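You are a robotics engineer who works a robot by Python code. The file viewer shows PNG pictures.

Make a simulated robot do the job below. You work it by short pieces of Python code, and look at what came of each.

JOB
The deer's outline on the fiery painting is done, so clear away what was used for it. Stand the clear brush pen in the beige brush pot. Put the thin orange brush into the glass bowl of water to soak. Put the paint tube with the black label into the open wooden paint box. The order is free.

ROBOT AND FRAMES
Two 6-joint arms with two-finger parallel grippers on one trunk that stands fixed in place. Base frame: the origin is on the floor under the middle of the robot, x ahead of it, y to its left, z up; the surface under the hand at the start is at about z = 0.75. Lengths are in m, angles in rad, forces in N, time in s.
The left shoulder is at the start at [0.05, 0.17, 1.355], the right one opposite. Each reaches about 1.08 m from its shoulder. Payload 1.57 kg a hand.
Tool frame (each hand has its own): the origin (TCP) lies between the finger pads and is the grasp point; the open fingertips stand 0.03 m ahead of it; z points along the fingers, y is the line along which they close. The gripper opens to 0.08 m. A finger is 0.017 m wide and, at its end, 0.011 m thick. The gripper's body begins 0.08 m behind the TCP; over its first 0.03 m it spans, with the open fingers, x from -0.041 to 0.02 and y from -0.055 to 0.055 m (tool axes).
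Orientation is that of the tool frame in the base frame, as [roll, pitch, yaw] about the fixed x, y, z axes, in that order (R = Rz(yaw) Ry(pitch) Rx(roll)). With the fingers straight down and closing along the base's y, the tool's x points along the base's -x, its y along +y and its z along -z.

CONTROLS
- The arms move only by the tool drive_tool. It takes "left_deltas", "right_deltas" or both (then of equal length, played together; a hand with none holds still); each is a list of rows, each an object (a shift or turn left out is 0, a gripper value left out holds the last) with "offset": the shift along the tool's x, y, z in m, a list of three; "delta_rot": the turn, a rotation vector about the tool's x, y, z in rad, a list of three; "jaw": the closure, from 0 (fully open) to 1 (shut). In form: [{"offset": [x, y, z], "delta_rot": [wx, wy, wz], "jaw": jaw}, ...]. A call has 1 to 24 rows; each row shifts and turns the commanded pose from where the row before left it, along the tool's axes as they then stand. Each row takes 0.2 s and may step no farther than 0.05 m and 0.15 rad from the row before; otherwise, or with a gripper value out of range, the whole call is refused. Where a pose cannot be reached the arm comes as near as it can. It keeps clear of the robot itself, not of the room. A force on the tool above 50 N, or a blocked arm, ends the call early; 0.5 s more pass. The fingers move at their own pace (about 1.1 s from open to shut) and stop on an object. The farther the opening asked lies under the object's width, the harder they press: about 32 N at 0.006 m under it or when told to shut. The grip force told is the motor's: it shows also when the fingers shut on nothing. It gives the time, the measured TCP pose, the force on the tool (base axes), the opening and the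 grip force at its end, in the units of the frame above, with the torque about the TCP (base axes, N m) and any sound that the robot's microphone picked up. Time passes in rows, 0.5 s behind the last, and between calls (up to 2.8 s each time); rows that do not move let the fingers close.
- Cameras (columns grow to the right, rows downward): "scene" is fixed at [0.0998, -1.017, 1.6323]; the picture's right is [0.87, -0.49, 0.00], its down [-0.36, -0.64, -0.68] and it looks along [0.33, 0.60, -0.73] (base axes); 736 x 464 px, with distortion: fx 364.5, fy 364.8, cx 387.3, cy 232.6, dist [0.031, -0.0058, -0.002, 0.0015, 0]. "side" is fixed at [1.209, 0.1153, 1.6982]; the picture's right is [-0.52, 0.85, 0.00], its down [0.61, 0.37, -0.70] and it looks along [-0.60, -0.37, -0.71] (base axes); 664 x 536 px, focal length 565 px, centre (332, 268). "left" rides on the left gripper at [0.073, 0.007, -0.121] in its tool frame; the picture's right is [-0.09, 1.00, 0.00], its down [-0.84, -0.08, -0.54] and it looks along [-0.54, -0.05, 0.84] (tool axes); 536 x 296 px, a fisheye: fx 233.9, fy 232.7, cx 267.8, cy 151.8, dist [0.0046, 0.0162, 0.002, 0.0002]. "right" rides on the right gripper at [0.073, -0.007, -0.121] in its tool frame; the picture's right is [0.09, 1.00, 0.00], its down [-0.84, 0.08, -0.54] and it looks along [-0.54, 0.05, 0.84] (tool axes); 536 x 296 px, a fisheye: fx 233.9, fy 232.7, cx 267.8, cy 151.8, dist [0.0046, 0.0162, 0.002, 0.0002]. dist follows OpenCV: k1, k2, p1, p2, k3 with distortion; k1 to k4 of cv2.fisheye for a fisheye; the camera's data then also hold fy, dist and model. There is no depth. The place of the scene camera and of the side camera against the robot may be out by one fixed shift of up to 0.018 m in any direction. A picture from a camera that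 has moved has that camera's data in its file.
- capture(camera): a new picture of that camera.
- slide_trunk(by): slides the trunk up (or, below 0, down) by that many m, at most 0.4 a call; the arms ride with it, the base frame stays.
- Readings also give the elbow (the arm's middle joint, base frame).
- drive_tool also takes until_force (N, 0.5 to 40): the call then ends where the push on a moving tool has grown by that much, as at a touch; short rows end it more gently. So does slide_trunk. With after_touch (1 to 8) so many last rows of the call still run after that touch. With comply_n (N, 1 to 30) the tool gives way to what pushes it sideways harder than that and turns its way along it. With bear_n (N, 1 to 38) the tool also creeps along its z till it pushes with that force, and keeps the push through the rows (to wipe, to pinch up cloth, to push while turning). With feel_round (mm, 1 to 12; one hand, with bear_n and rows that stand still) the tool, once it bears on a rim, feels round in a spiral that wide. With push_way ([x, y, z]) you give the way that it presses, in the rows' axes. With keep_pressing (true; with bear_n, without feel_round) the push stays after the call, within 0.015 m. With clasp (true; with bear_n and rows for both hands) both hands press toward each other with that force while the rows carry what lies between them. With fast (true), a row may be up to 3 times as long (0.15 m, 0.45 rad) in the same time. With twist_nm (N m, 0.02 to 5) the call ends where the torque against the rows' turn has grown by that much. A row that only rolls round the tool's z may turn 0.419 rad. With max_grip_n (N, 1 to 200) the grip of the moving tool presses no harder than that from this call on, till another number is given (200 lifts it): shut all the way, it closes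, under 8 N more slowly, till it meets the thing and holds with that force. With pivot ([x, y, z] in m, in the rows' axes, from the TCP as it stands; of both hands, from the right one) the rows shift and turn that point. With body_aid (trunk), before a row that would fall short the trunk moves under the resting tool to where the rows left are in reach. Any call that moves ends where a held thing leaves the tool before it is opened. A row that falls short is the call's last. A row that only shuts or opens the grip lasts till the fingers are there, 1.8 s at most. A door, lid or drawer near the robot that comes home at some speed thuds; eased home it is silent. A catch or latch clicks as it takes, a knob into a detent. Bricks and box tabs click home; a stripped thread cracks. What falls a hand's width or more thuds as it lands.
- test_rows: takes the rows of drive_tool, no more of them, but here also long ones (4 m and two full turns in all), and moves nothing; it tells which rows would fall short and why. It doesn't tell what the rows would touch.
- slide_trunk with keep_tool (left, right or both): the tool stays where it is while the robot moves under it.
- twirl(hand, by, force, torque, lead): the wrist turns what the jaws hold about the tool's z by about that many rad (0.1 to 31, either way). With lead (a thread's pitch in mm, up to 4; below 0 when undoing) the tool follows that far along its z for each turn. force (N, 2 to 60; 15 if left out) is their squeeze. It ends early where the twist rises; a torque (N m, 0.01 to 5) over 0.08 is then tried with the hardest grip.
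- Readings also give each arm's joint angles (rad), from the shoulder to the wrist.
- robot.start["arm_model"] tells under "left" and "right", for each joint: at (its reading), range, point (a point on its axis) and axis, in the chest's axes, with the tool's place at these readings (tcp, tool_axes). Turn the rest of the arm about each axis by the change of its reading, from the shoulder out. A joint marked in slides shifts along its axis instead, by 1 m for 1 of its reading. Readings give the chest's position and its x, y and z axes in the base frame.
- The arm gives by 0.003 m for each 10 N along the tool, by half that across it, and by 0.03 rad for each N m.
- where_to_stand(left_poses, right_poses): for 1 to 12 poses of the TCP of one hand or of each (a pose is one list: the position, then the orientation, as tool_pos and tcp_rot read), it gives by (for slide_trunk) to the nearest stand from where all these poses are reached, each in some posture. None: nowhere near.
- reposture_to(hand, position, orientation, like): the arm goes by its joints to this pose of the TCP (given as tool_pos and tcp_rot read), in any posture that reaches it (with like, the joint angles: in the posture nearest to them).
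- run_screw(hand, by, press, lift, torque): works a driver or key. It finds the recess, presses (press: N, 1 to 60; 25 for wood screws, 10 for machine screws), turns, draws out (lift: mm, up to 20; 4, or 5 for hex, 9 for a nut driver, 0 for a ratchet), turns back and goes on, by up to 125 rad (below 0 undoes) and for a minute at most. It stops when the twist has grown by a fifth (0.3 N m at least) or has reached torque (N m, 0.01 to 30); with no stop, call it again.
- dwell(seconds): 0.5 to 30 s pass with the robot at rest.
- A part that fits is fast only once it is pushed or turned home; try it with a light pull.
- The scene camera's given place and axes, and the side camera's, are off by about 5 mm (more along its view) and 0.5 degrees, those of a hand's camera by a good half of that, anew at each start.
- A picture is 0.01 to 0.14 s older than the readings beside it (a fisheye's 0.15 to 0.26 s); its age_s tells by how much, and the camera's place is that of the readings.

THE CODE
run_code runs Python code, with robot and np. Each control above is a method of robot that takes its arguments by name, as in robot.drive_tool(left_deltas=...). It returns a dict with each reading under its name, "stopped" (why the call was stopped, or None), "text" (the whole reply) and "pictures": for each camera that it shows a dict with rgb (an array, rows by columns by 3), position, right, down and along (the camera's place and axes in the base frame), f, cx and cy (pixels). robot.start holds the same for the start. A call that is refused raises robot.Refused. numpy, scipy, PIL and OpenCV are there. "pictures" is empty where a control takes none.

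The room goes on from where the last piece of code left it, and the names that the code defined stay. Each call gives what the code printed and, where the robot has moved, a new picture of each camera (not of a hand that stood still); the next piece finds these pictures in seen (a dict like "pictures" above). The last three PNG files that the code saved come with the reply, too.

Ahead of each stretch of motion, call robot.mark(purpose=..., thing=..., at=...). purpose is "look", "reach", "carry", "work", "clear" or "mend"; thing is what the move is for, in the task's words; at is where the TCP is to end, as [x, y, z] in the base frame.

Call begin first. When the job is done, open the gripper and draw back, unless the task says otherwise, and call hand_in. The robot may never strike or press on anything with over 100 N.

Request:
begin()

```text
The code runs in /workdir/runs/start0.
t: 0.0
left_tool_pos: [0.7935, 0.1687, 1.1333]
left_tcp_rot: [-3.141, -0.001, 3.141]
left_wrist_force: [0.2, -0.1, -0.1]
left_wrist_torque: [0.0, 0.02, -0.01]
left_finger_gap: 0.0799
left_gripper_force: 0.0
left_joint angles: [0.0, 0.0, 0.159, 0.183, 0.0, -1.571, 0.0]
left_elbow: [0.6943, 0.168, 1.3534]
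right_tool_pos: [0.2057, -0.6374, 1.1339]
right_tcp_rot: [-3.142, 0.0, 3.141]
right_wrist_force: [0.3, 0.4, -0.4]
right_wrist_torque: [0.02, -0.02, 0.0]
right_finger_gap: 0.0799
right_gripper_force: 0.1
right_joint angles: [1.25, 0.0, 0.056, 0.035, 0.0, -1.571, -1.25]
right_elbow: [0.1737, -0.5417, 1.3544]
trunk travel left (down, up): [-0.86, 0.11]
chest position: [-0.0001, -0.0005, 1.3549]
chest axes: [[1.0, 0.0002, -0.0002], [-0.0002, 1.0, 0.0006], [0.0002, -0.0006, 1.0]]
at 0 s; pictures: scene, right, left, side
```

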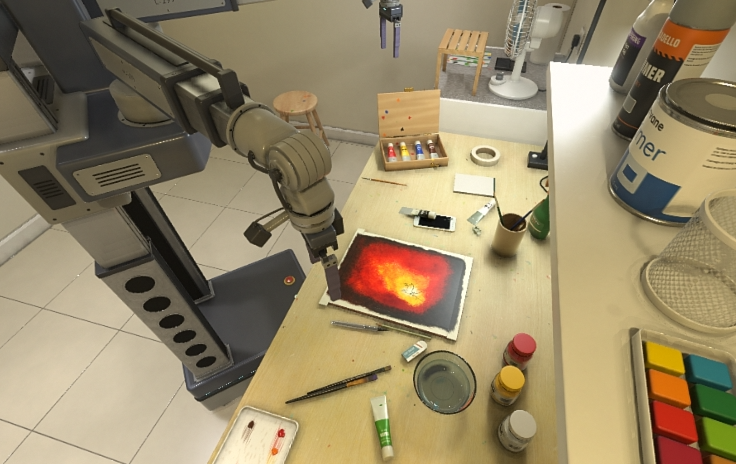

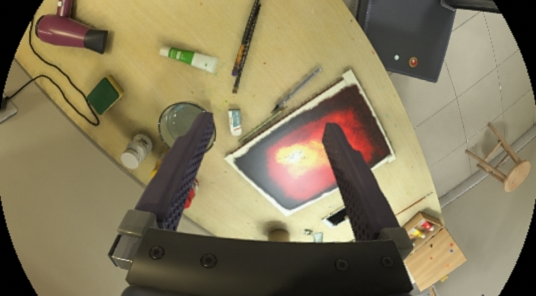

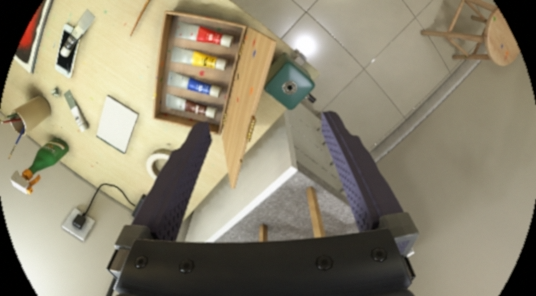

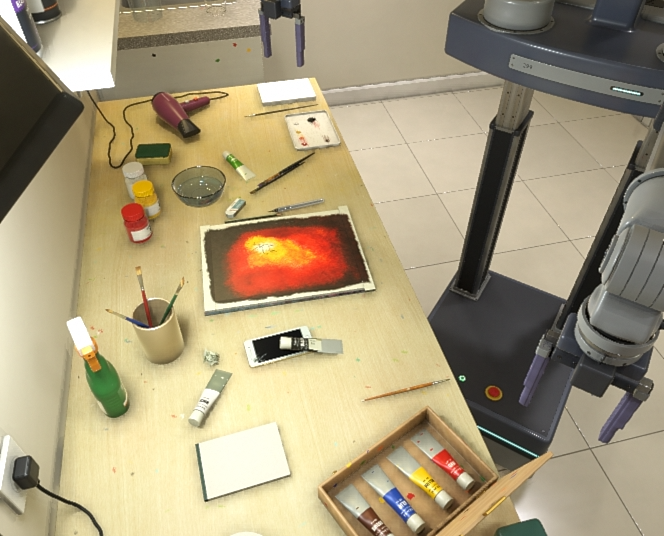

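```python
import cv2, numpy as np
from PIL import Image
print(robot.start.keys())
P=robot.start['pictures']
for k,v in P.items():
    print(k,{a:(b if a!='rgb' else b.shape) for a,b in v.items()})
print(robot.start['arm_model'])
def crop(p,x0,y0,x1,y1,s,name):
    im=Image.fromarray(p['rgb']).crop((x0,y0,x1,y1)).resize((int((x1-x0)*s),int((y1-y0)*s)),Image.BICUBIC)
    im.save(name)
crop(P['side'],150,300,480,536,4,'a.png')
crop(P['side'],150,80,380,260,5,'b.png')
crop(P['scene'],340,130,560,290,6,'c.png')
```

```text
dict_keys(['stopped', 'text', 't', 'left_tool_pos', 'left_tcp_rot', 'left_wrist_force', 'left_wrist_torque', 'left_finger_gap', 'left_gripper_force', 'left_joint angles', 'left_elbow', 'right_tool_pos', 'right_tcp_rot', 'right_wrist_force', 'right_wrist_torque', 'right_finger_gap', 'right_gripper_force', 'right_joint angles', 'right_elbow', 'trunk travel left (down, up)', 'chest position', 'chest axes', 'pictures', 'arm_model'])
scene {'position': array([ 0.0998, -1.017 ,  1.6323]), 'right': array([ 0.8727, -0.4882,  0.    ]), 'down': array([-0.3568, -0.6378, -0.6826]), 'along': array([ 0.3333,  0.5957, -0.7308]), 'f': 364.5, 'cx': 387.3, 'cy': 232.6, 'fy': 364.8, 'dist': array([ 0.031 , -0.0058, -0.002 ,  0.0015,  0.    ]), 'model': 'radial', 'age_s': 0.036, 'rgb': (464, 736, 3)}
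right {'position': array([ 0.1331, -0.6447,  1.2543]), 'right': array([-9.130e-02,  9.958e-01, -7.000e-04]), 'down': array([0.837 , 0.0771, 0.5417]), 'along': array([ 0.5395,  0.0489, -0.8406]), 'f': 233.9, 'cx': 267.8, 'cy': 151.8, 'fy': 232.7, 'dist': array([0.0046, 0.0162, 0.002 , 0.0002]), 'model': 'fisheye', 'age_s': 0.211, 'rgb': (296, 536, 3)}
left {'position': array([0.718 , 0.1749, 1.2562]), 'right': array([9.250e-02, 9.957e-01, 5.000e-04]), 'down': array([ 0.837 , -0.078 ,  0.5417]), 'along': array([ 0.5394, -0.0497, -0.8405]), 'f': 233.9, 'cx': 267.8, 'cy': 151.8, 'fy': 232.7, 'dist': array([0.0046, 0.0162, 0.002 , 0.0002]), 'model': 'fisheye', 'age_s': 0.227, 'rgb': (296, 536, 3)}
side {'position': array([1.209 , 0.1153, 1.6982]), 'right': array([-0.5243,  0.8515,  0.    ]), 'down': array([ 0.6066,  0.3735, -0.7018]), 'along': array([-0.5976, -0.368 , -0.7123]), 'f': 564.7, 'cx': 332.0, 'cy': 268.0, 'age_s': 0.045, 'rgb': (536, 664, 3)}
{'left': {'at': [0.0, 0.0, 0.15882, 0.18378, 0.0, -1.5708, 0.0], 'range': [[-1.8675, 1.8675], [0.0, 0.0], [0.0, 0.24435], [0.0, 0.24435], [-2.86234, 2.86234], [-2.00713, 2.00713], [-3.00197, 3.00197]], 'point': [[0.0498, 0.1708, -0.1094], [0.0497, 0.1709, 0.0006], [0.4886, 0.1709, 0.0007], [0.6923, 0.1709, 0.0007], [0.6923, 0.1709, 0.0007], [0.7923, 0.1709, 0.0007], [0.7923, 0.1708, -0.0643]], 'axis': [[-0.0002, 0.0006, 1.0], [0.0, 0.0, 0.0], [1.0, 0.0, 0.0002], [1.0, 0.0, 0.0002], [-1.0, 0.0, -0.0002], [0.0, -1.0, 0.0006], [-0.0001, 0.0006, 1.0]], 'slides': [False, False, True, True, False, False, False], 'tcp': [0.7923, 0.1707, -0.2193], 'tool_axes': [[-1.0, 0.0, -0.0001], [0.0, 1.0, -0.0006], [0.0001, -0.0006, -1.0]]}, 'right': {'at': [1.25, 0.0, 0.05672, 0.03473, 0.0, -1.5708, -1.25], 'range': [[-1.8675, 1.8675], [0.0, 0.0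], [0.0, 0.24435], [0.0, 0.24435], [-2.86234, 2.86234], [-2.00713, 2.00713], [-3.00197, 3.00197]], 'point': [[0.0498, -0.1692, -0.1092], [0.0497, -0.1691, 0.0008], [0.1559, -0.4887, 0.001], [0.1732, -0.5406, 0.0011], [0.1732, -0.5406, 0.0011], [0.2047, -0.6355, 0.0011], [0.2047, -0.6355, -0.0639]], 'axis': [[0.0002, -0.0006, -1.0], [0.0, 0.0, 0.0], [0.3154, -0.949, 0.0007], [0.3154, -0.949, 0.0007], [0.3154, -0.949, 0.0007], [-0.949, -0.3154, 0.0001], [0.0001, -0.0007, -1.0]], 'slides': [False, False, True, True, False, False, False], 'tcp': [0.2047, -0.6356, -0.2189], 'tool_axes': [[-1.0, 0.0, -0.0001], [0.0, 1.0, -0.0007], [0.0001, -0.0007, -1.0]]}}
at 0 s; pictures: a.png, b.png, c.png
```

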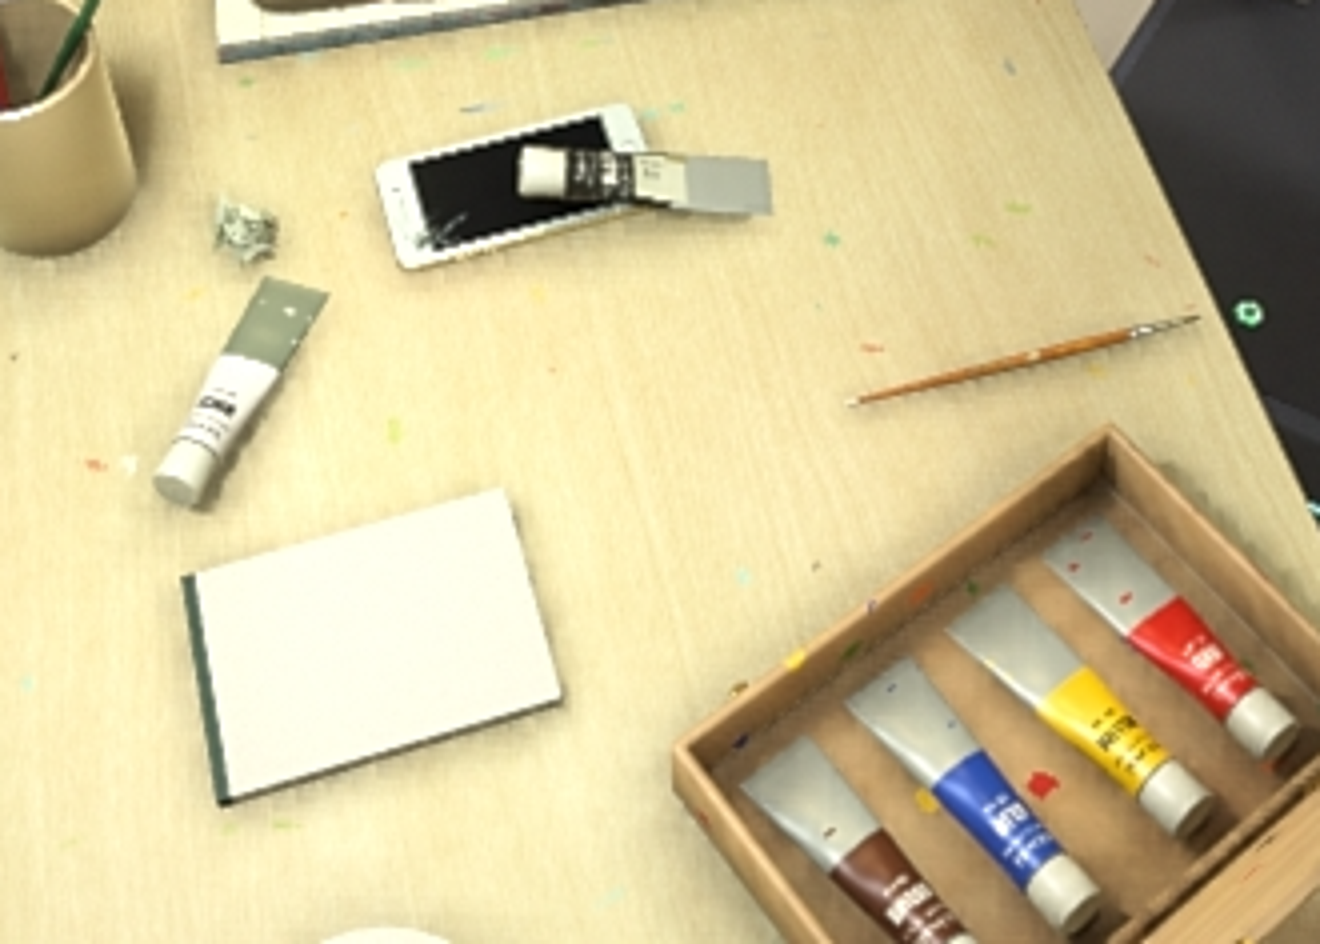

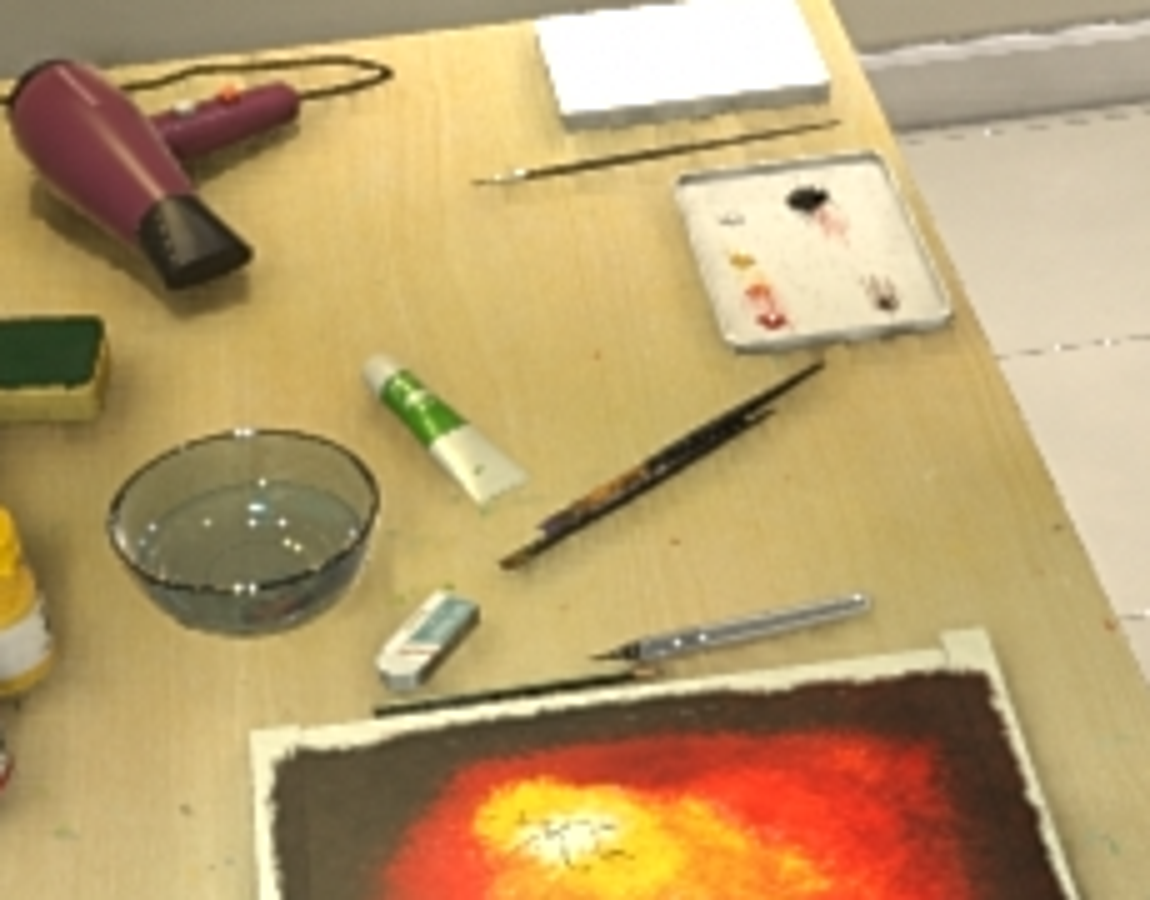

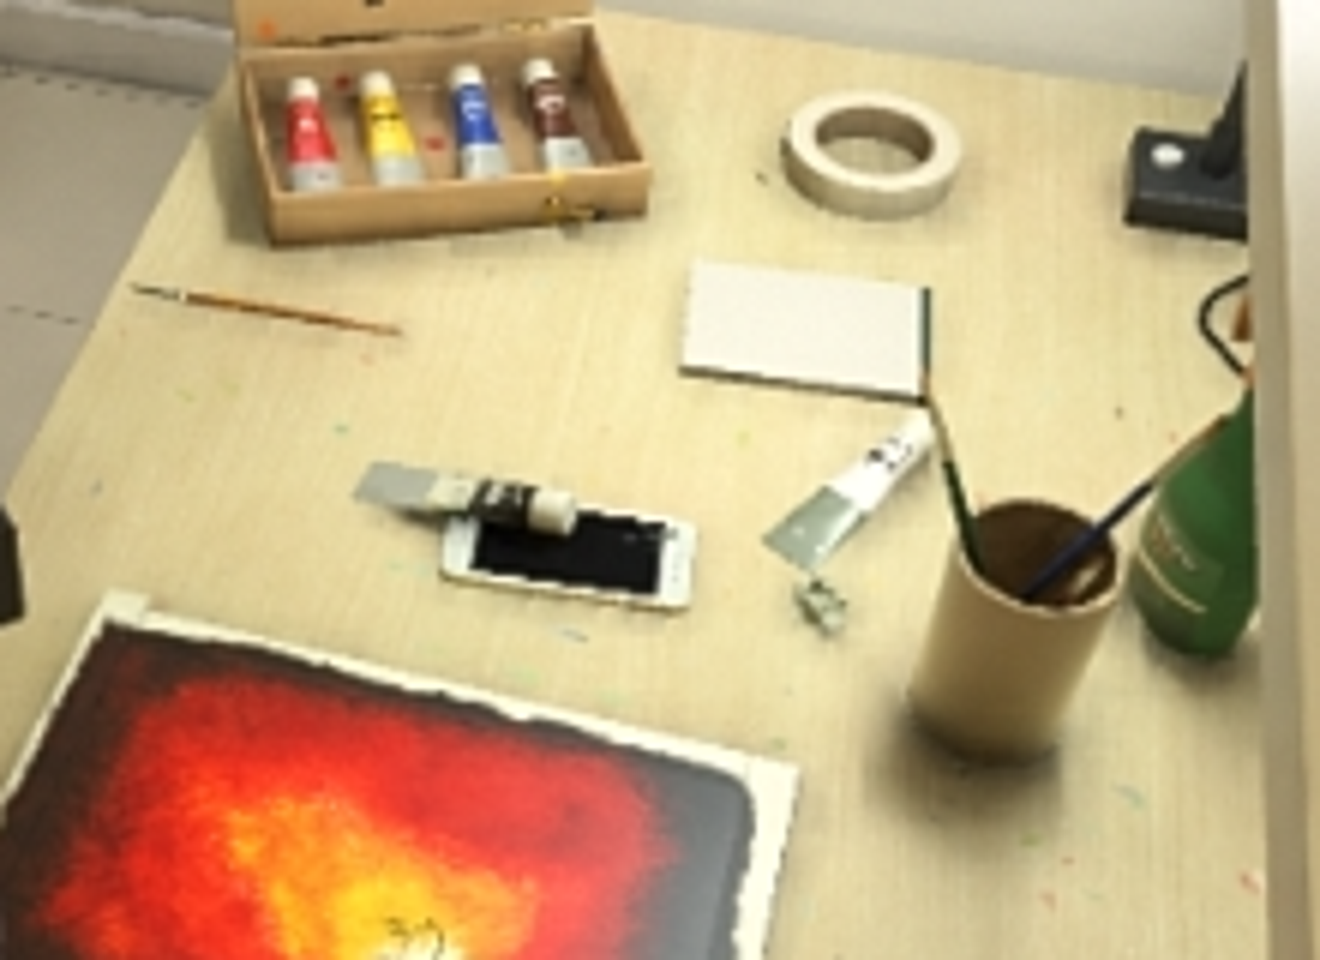

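```python
from scipy.spatial.transform import Rotation as Rot
def K_(p): return np.array([[p['f'],0,p['cx']],[0,p.get('fy',p['f']),p['cy']],[0,0,1.]])
def Rc(p): return np.array([p['right'],p['down'],p['along']]).T
def ray(p,uv):
    uv=np.array(uv,float).reshape(-1,1,2)
    m=p.get('model')
    if m=='fisheye': n=cv2.fisheye.undistortPoints(uv,K_(p),np.array(p['dist'],float))
    elif m: n=cv2.undistortPoints(uv,K_(p),np.array(p['dist'],float))
    else: n=cv2.undistortPoints(uv,K_(p),np.zeros(5))
    n=n.reshape(-1,2); d=np.c_[n,np.ones(len(n))]@Rc(p).T
    d/=np.linalg.norm(d,axis=1)[:,None]
    return d[0] if len(d)==1 else d
def proj(p,X):
    X=np.array(X,float).reshape(-1,3); c=(X-p['position'])@Rc(p)
    m=p.get('model')
    if m=='fisheye':
        r=np.hypot(c[:,0],c[:,1]); th=np.arctan2(r,c[:,2]); k=p['dist']
        td=th*(1+k[0]*th**2+k[1]*th**4+k[2]*th**6+k[3]*th**8)
        u=np.c_[p['f']*td*c[:,0]/np.maximum(r,1e-9)+p['cx'],p['fy']*td*c[:,1]/np.maximum(r,1e-9)+p['cy']]
    else:
        u=cv2.projectPoints(c.reshape(-1,1,3),np.zeros(3),np.zeros(3),K_(p),np.array(p.get('dist',np.zeros(5)),float))[0].reshape(-1,2)
    return u[0] if len(u)==1 else u
def onz(p,uv,z):
    d=ray(p,uv); o=np.array(p['position'])
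    if d.ndim==1: return o+d*(z-o[2])/d[2]
    return o+d*((z-o[2])/d[:,2])[:,None]
def tri(*obs):
    A=np.zeros((3,3));b=np.zeros(3);L=[]
    for p,uv in obs:
        d=ray(p,uv);M=np.eye(3)-np.outer(d,d);A+=M;b+=M@p['position'];L.append((M,p['position']))
    X=np.linalg.solve(A,b)
    return X.round(4),[round(float(np.linalg.norm(M@(X-o))),4) for M,o in L]
def ortho(p,x0,x1,y0,y1,z,res=0.001,name=None,grid=0.05):
    # top view: up = +x, left = +y
    xs=np.arange(x1,x0,-res);ys=np.arange(y1,y0,-res)
    X,Y=np.meshgrid(xs,ys,indexing='ij')
    uv=proj(p,np.c_[X.ravel(),Y.ravel(),np.full(X.size,z)]).reshape(X.shape+(2,)).astype(np.float32)
    im=cv2.remap(p['rgb'],uv[...,0],uv[...,1],cv2.INTER_CUBIC)
    if grid:
        ov=im.copy()
        for x in np.arange(np.ceil(x0/grid)*grid,x1,grid):
            r=int(round((x1-x)/res));cv2.line(ov,(0,r),(im.shape[1],r),(0,120,255),1);cv2.putText(im,'%.2f'%x,(2,r-2),0,0.4,(0,0,255),1);cv2.putText(ov,'%.2f'%x,(2,r-2),0,0.4,(0,0,255),1)
        for y in np.arange(np.ceil(y0/grid)*grid,y1,grid):
            c=int(round((y1-y)/res));cv2.line(ov,(c,0),(c,im.shape[0]),(0,120,255),1);cv2.putText(im,'%.2f'%y,(c+2,12),0,0.4,(0,0,255),1);cv2.putText(ov,'%.2f'%y,(c+2,12),0,0.4,(0,0,255),1)
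        im=cv2.addWeighted(im,0.7,ov,0.3,0)
    if name: Image.fromarray(im).save(name)
    return im
ortho(P['side'],0.0,1.2,-1.2,0.3,0.75,0.0012,'a.png',0.1)
ortho(P['scene'],0.0,1.2,-1.2,0.3,0.75,0.0012,'b.png',0.1)
a=ortho(P['left'],0.0,1.2,-1.2,0.3,0.75,0.0012,None,0.1)
b=ortho(P['right'],0.0,1.2,-1.2,0.3,0.75,0.0012,None,0.1)
c=a.copy();c[:,560:]=b[:,560:];Image.fromarray(c).save('c.png')
```

```text
at 0 s; pictures: a.png, b.png, c.png
```

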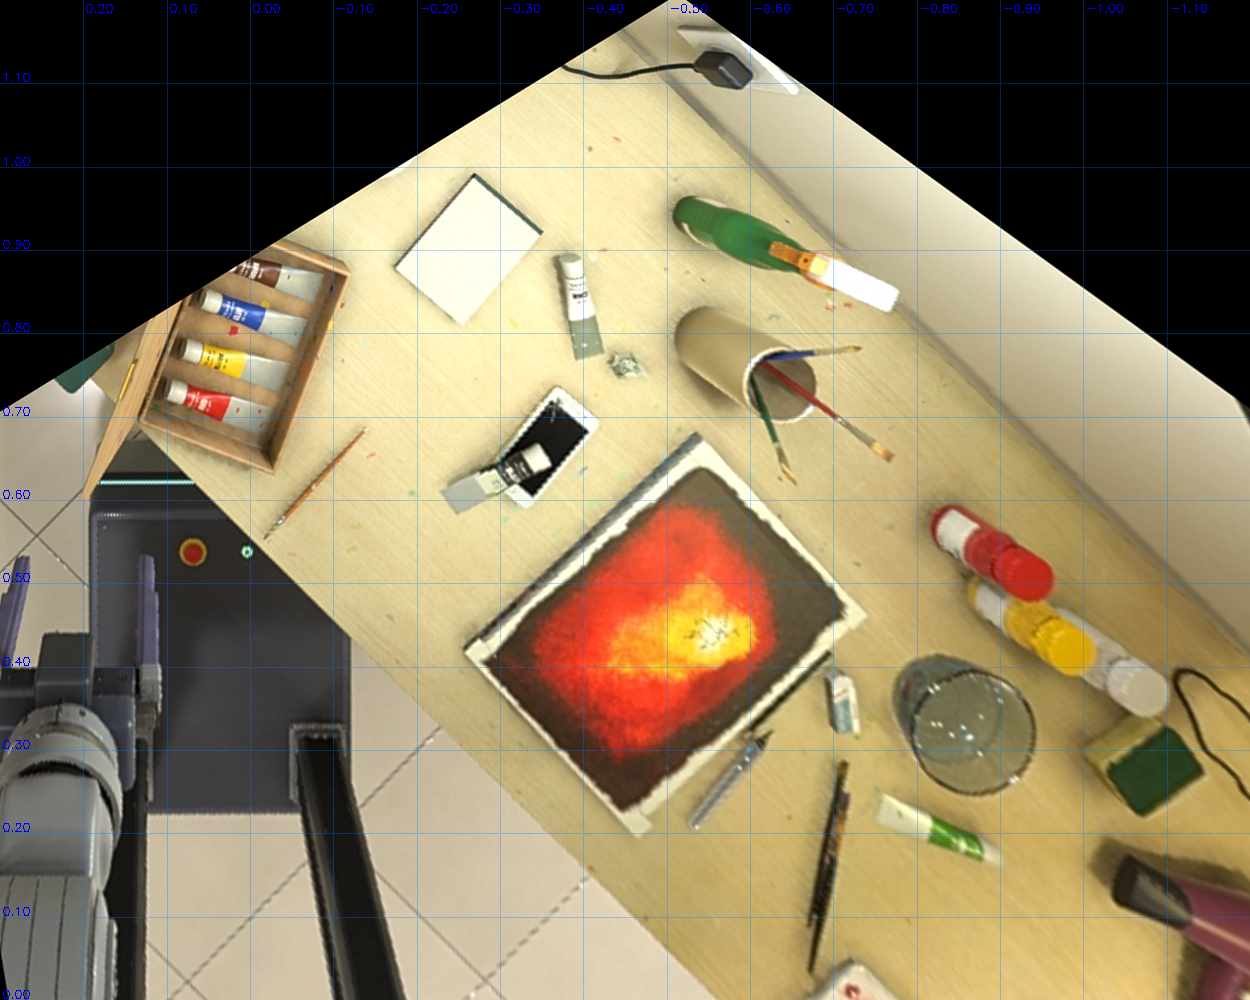

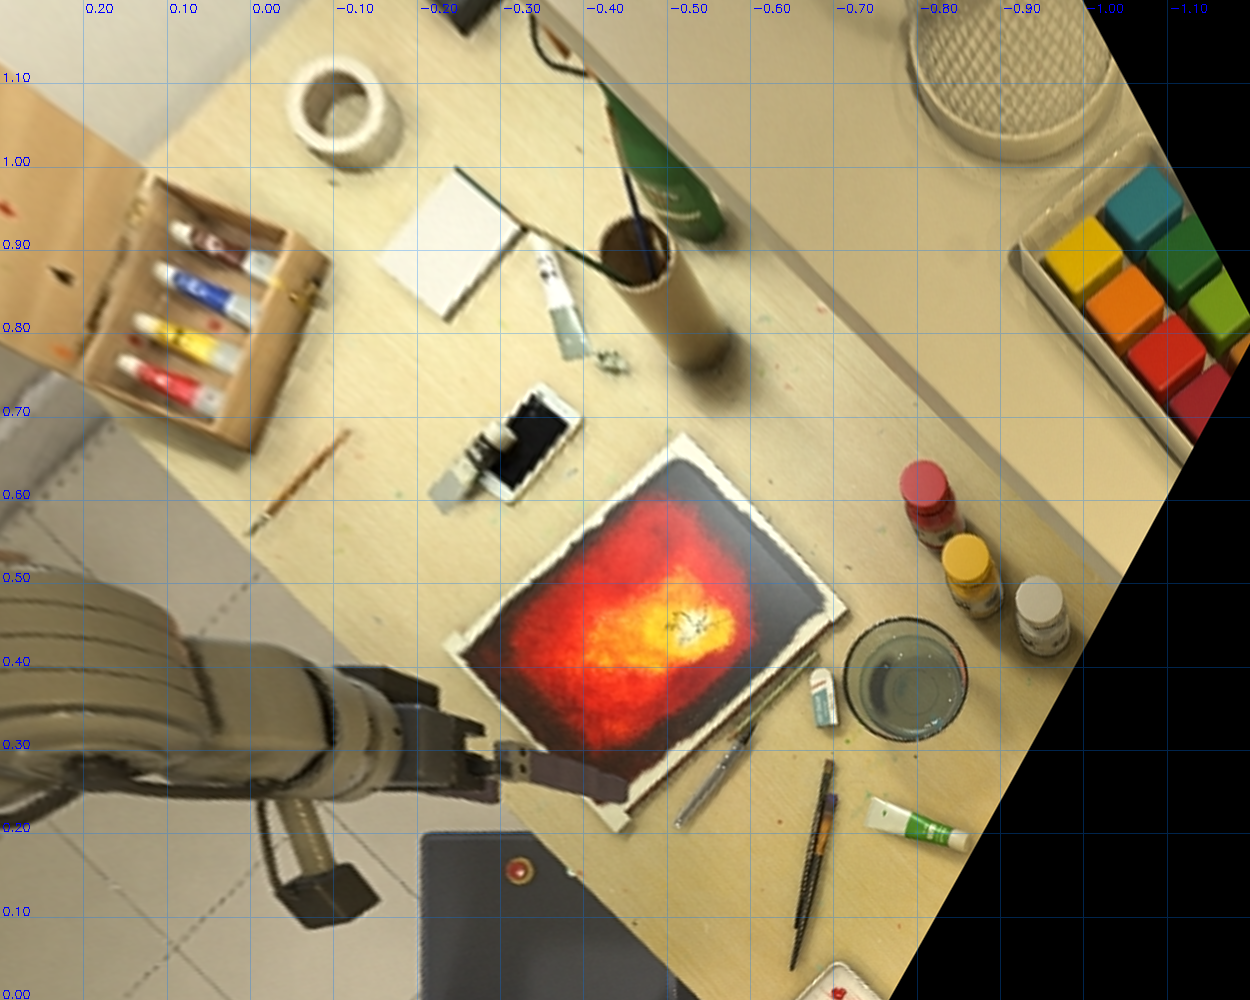

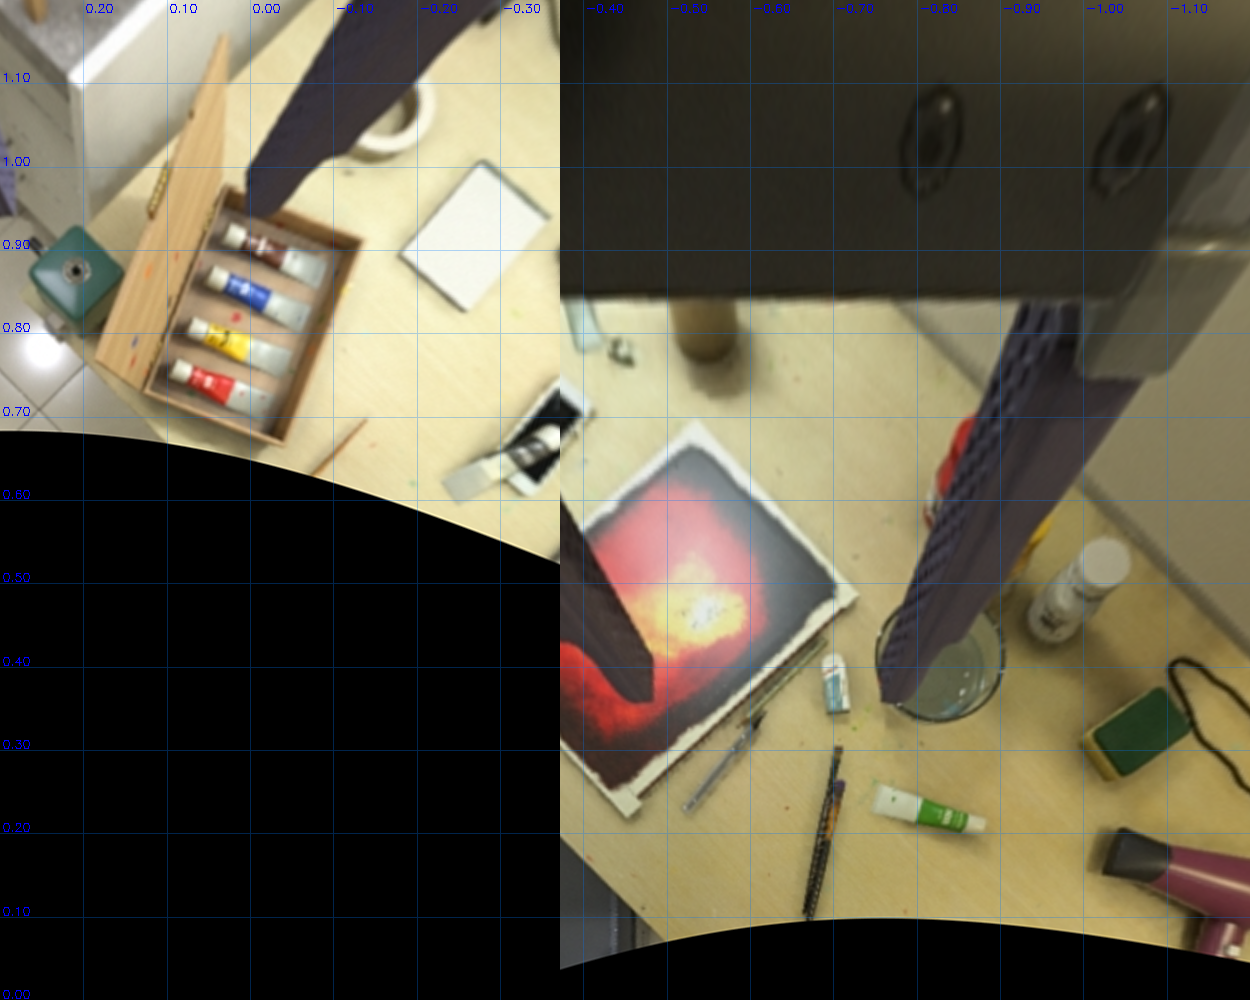

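```python
def cap(c,n=1):
    ps=[robot.capture(camera=c)['pictures'][c] for i in range(n)]
    p=dict(ps[-1]);p['rgb']=np.mean([q['rgb'].astype(float) for q in ps],0).round().astype(np.uint8);return p
P0={c:cap(c,5) for c in ['scene','side','left','right']}
for dz in [0.02,0.05,0.1,0.3]:
    print(dz,robot.test_rows(right_deltas=[{'offset':[0,0,dz]}])['text'])
def zoom(p,x0,y0,x1,y1,s,name=None,step=10,pts=None):
    im=np.array(Image.fromarray(p['rgb']).crop((x0,y0,x1,y1)).resize((int((x1-x0)*s),int((y1-y0)*s)),Image.BICUBIC))
    if step:
      for x in range((x0//step+1)*step,x1,step):
        c=int((x-x0+.5)*s);cv2.line(im,(c,0),(c,6),(255,0,0),1);cv2.putText(im,str(x),(c-10,18),0,0.35,(255,0,0),1)
      for y in range((y0//step+1)*step,y1,step):
        c=int((y-y0+.5)*s);cv2.line(im,(0,c),(6,c),(255,0,0),1);cv2.putText(im,str(y),(8,c+4),0,0.35,(255,0,0),1)
    if pts is not None:
        for u in np.array(pts).reshape(-1,2):
            cv2.circle(im,(int((u[0]-x0+.5)*s),int((u[1]-y0+.5)*s)),2,(0,255,255),-1)
    if name: Image.fromarray(im).save(name)
    return im
zoom(P0['side'],60,240,360,440,4.5,'a.png',20)
zoom(P0['scene'],300,290,500,430,6,'b.png',20)
zoom(P0['left'],0,0,300,200,4.5,'c.png',20)
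```

```text
0.02 right hand would fall short: row 1 (row 1: the arm can't take that pose from this posture; short by 0.02 m and 0.0 rad; no clear posture reaches the last pose from here; with body_aid the robot looks for a place from which the rows are in reach)
0.05 right hand would fall short: row 1 (row 1: the arm can't take that pose from this posture; short by 0.05 m and 0.0 rad; the last pose is in reach with the trunk moved by -0.05 m; with body_aid the robot looks for a place from which the rows are in reach)
0.1 right hand would fall short: row 1 (row 1: the arm can't take that pose from this posture; short by 0.1 m and 0.0 rad; the last pose is in reach with the trunk moved by -0.1 m; with body_aid the robot looks for a place from which the rows are in reach)
0.3 right hand would fall short: row 1 (row 1: the arm can't take that pose from this posture; short by 0.3 m and 0.0 rad; the last pose is in reach with the trunk moved by -0.3 m; with body_aid the robot looks for a place from which the rows are in reach)
at 0 s; pictures: scene, side, a.png, b.png, c.png
```

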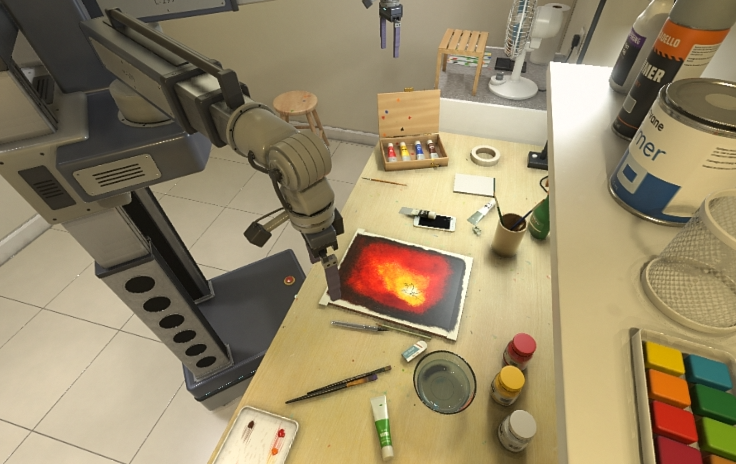

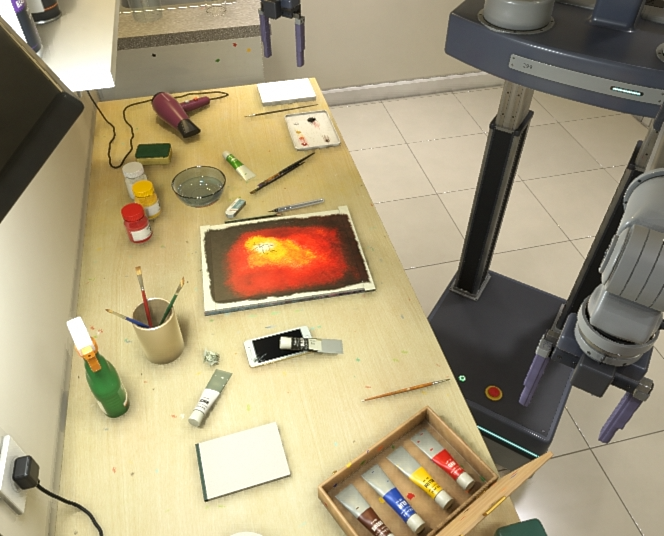

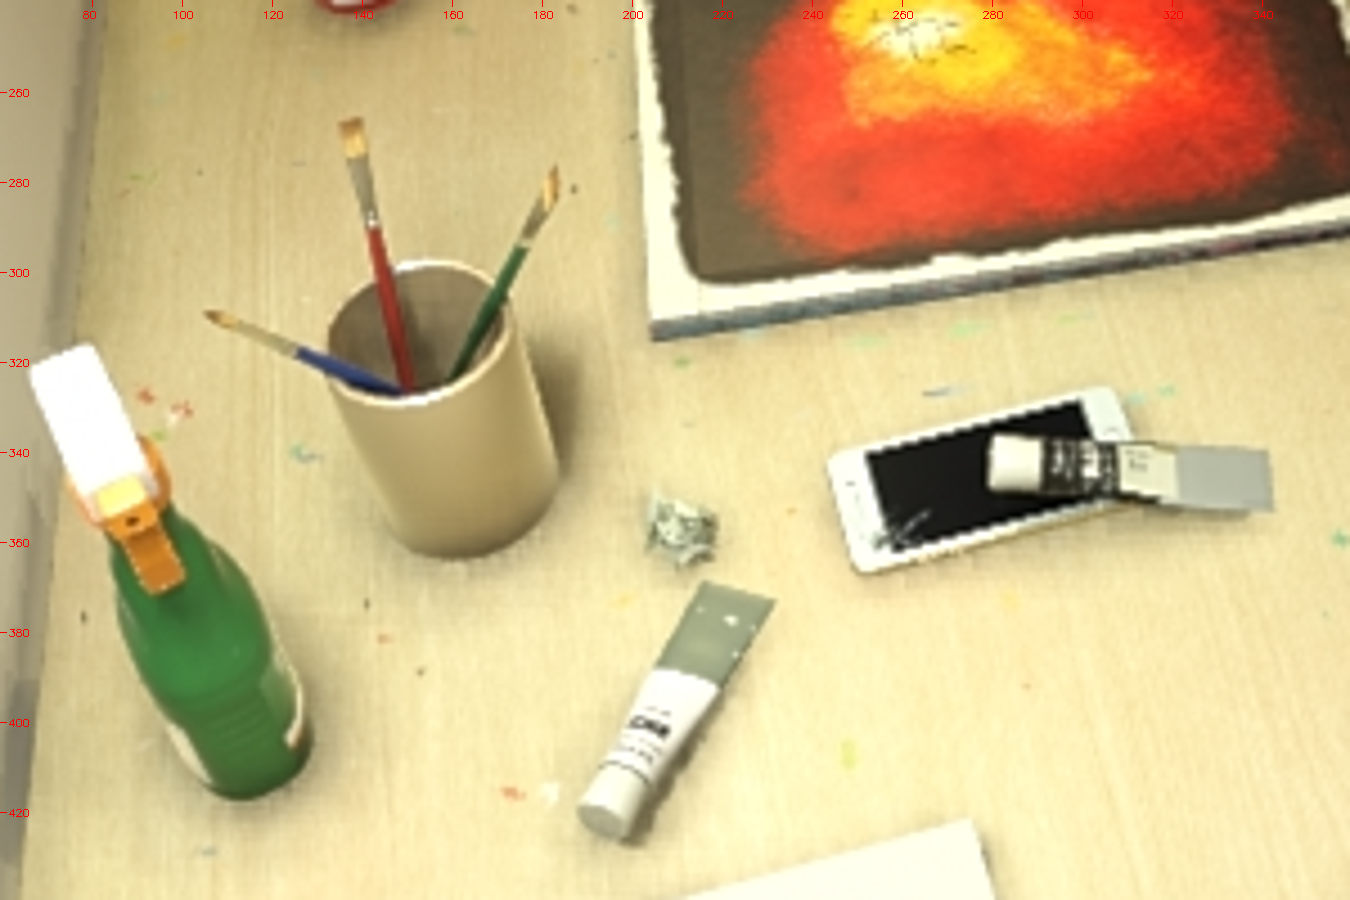

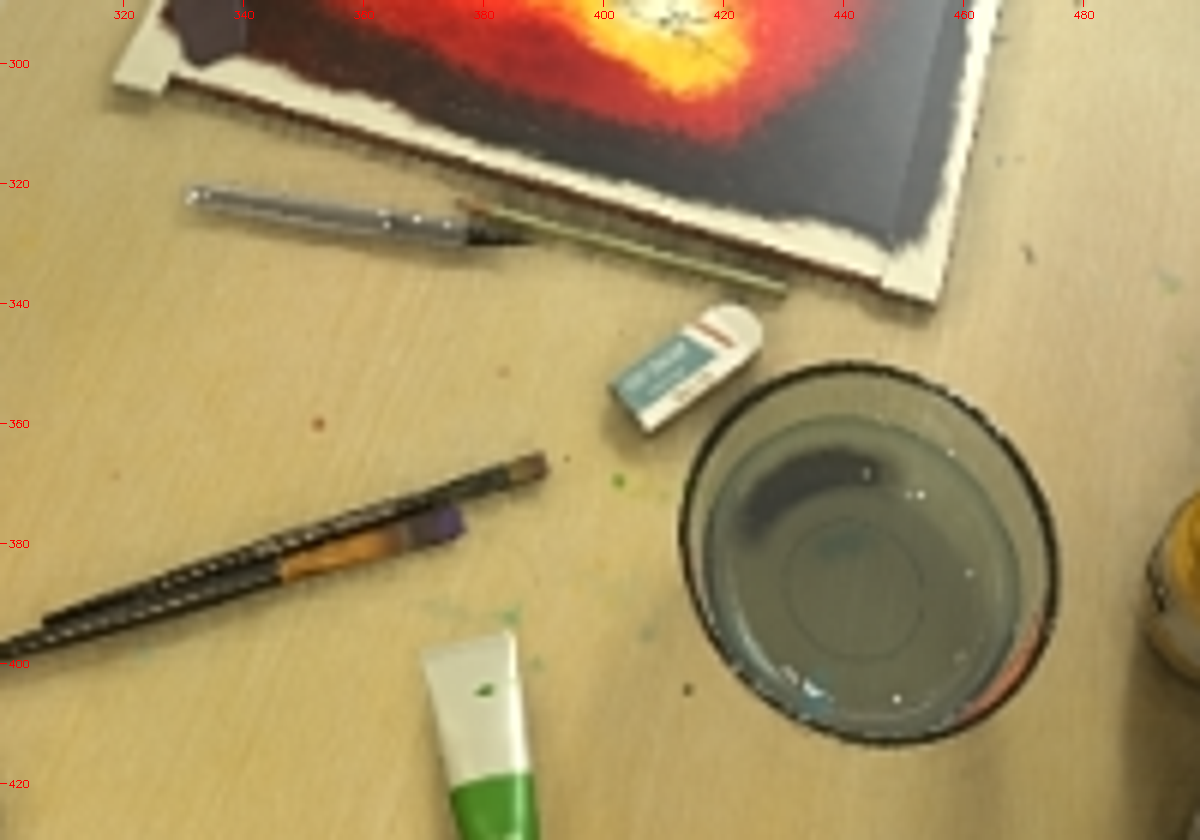

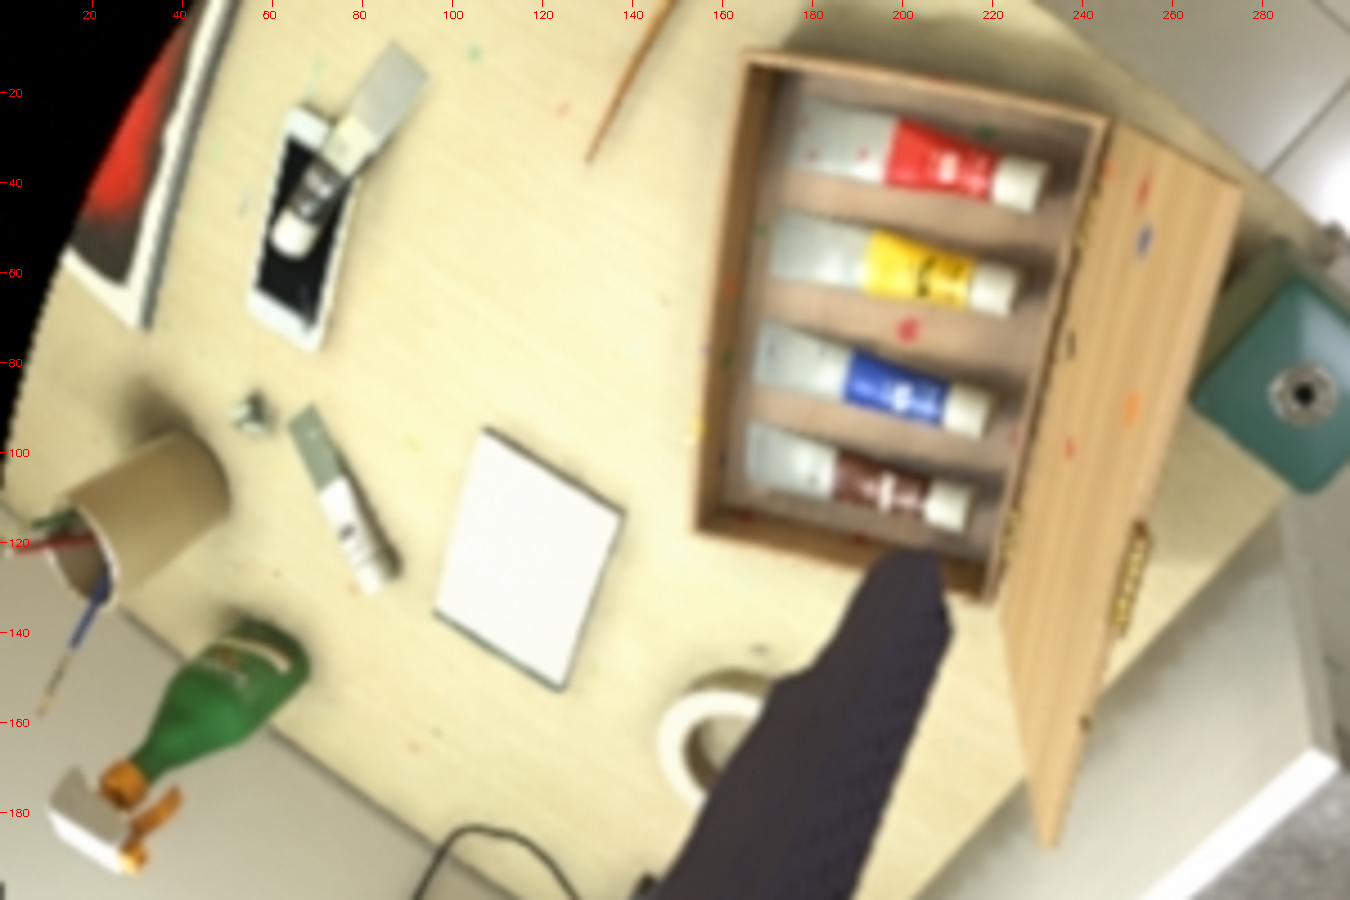

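```python
zoom(P0['side'],180,340,560,536,3.6,'a.png',20)
zoom(P0['side'],160,140,390,320,5.5,'b.png',20)
zoom(P0['right'],140,0,420,260,4.5,'c.png',20)
```

```text
at 0 s; pictures: a.png, b.png, c.png
```

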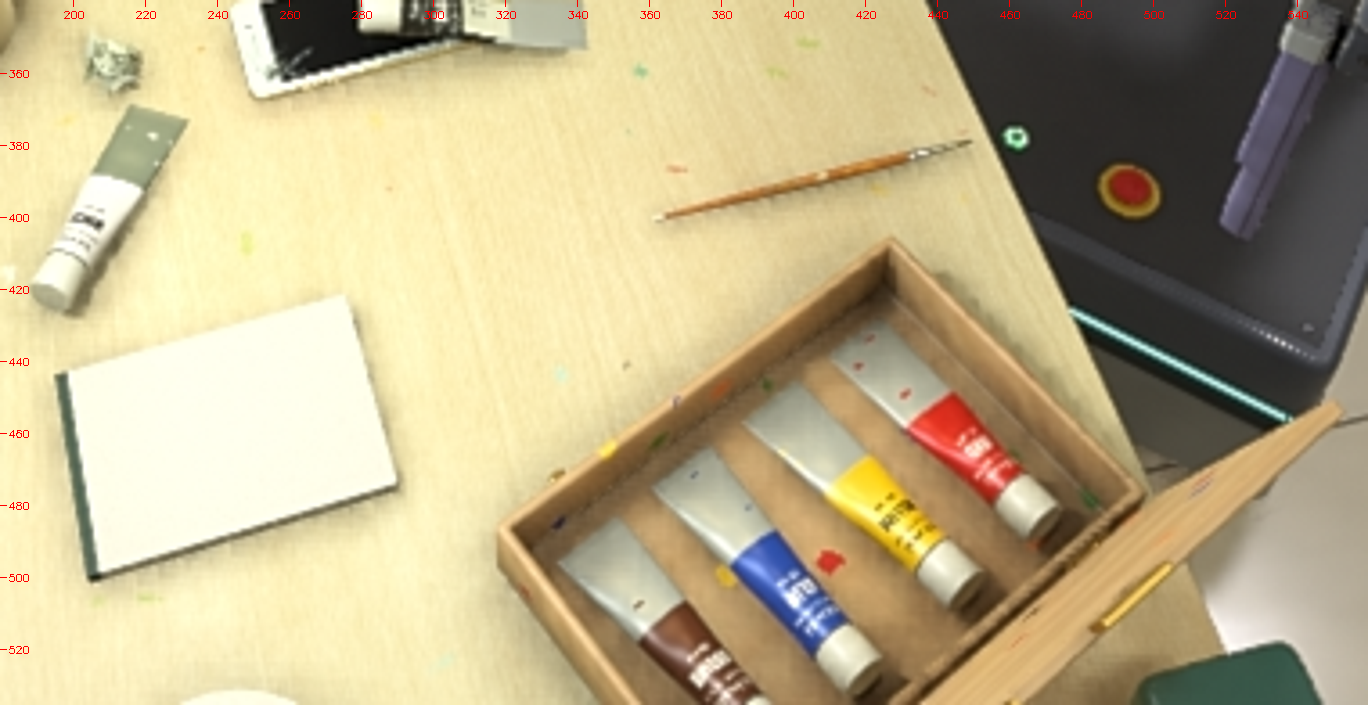

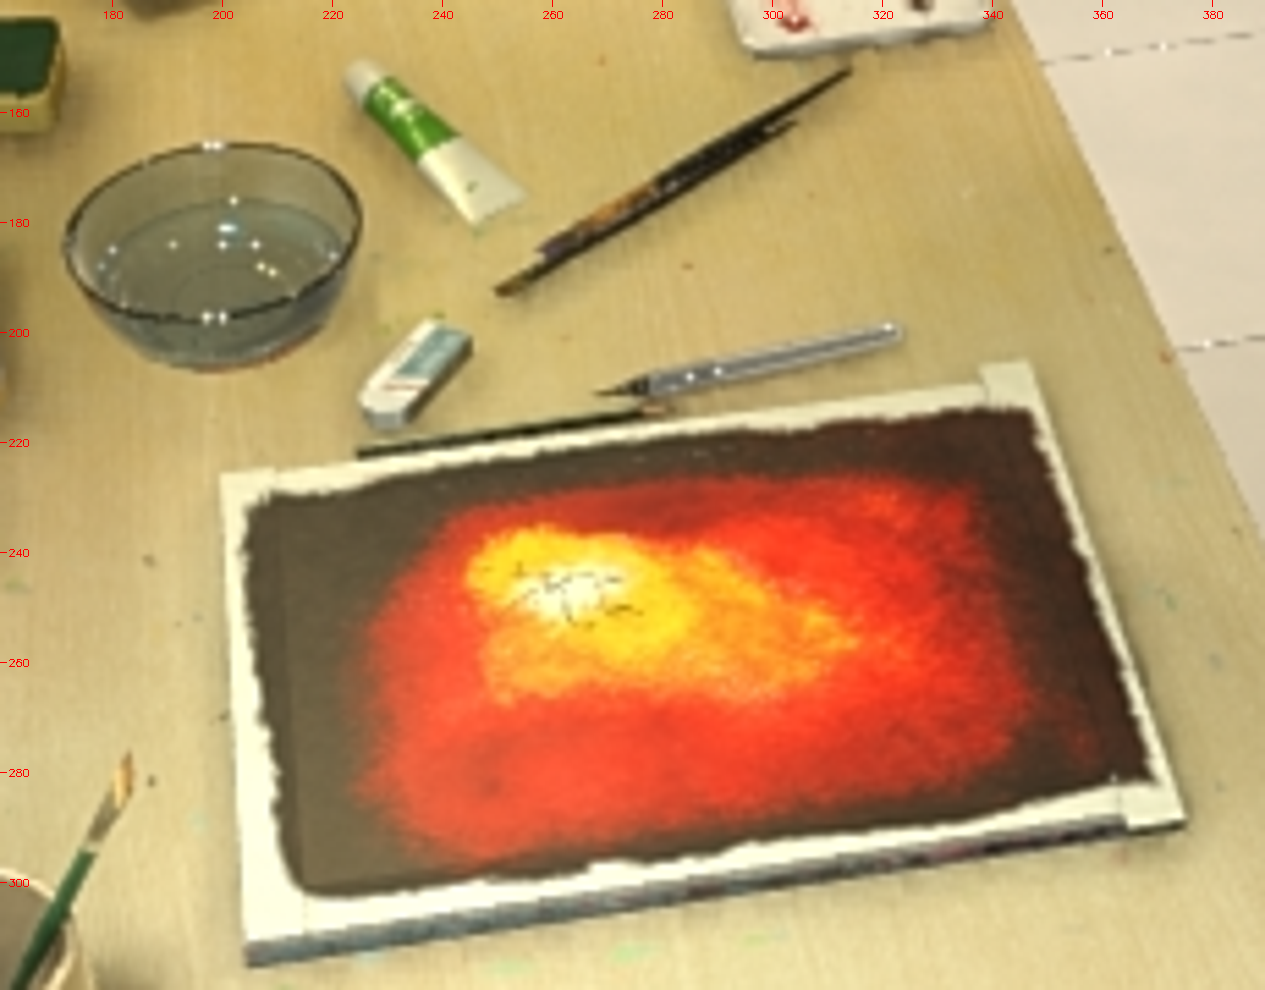

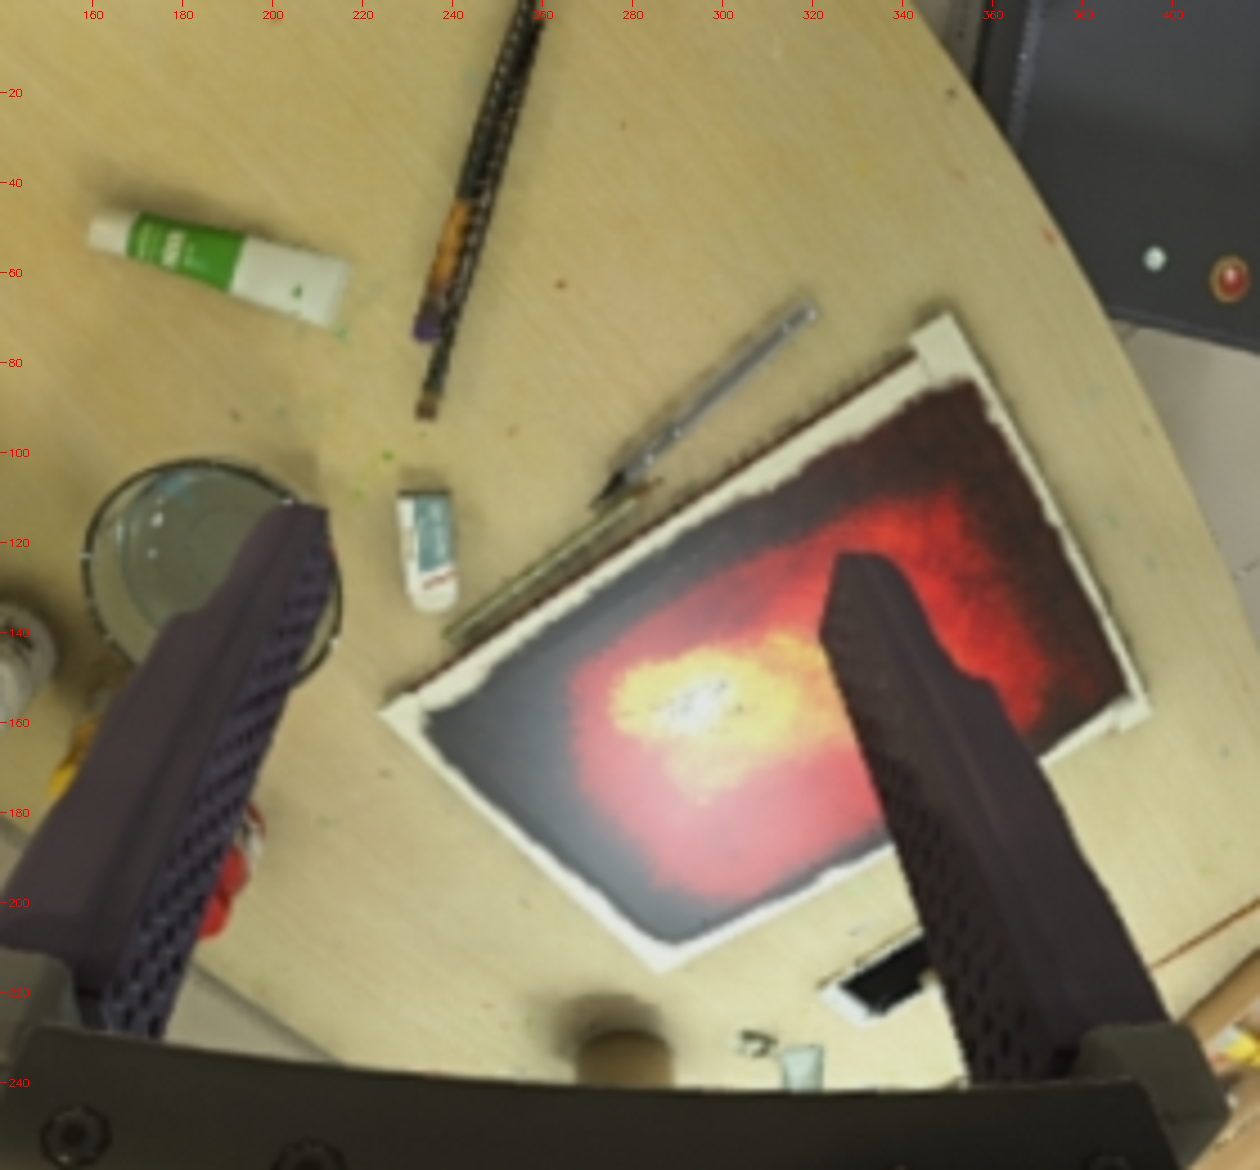

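```python
zoom(P0['scene'],350,80,560,270,6,'a.png',20)
zoom(P0['side'],260,190,340,230,15,'b.png',10)
zoom(P0['side'],350,365,460,410,12,'c.png',10)
```

```text
at 0 s; pictures: a.png, b.png, c.png
```

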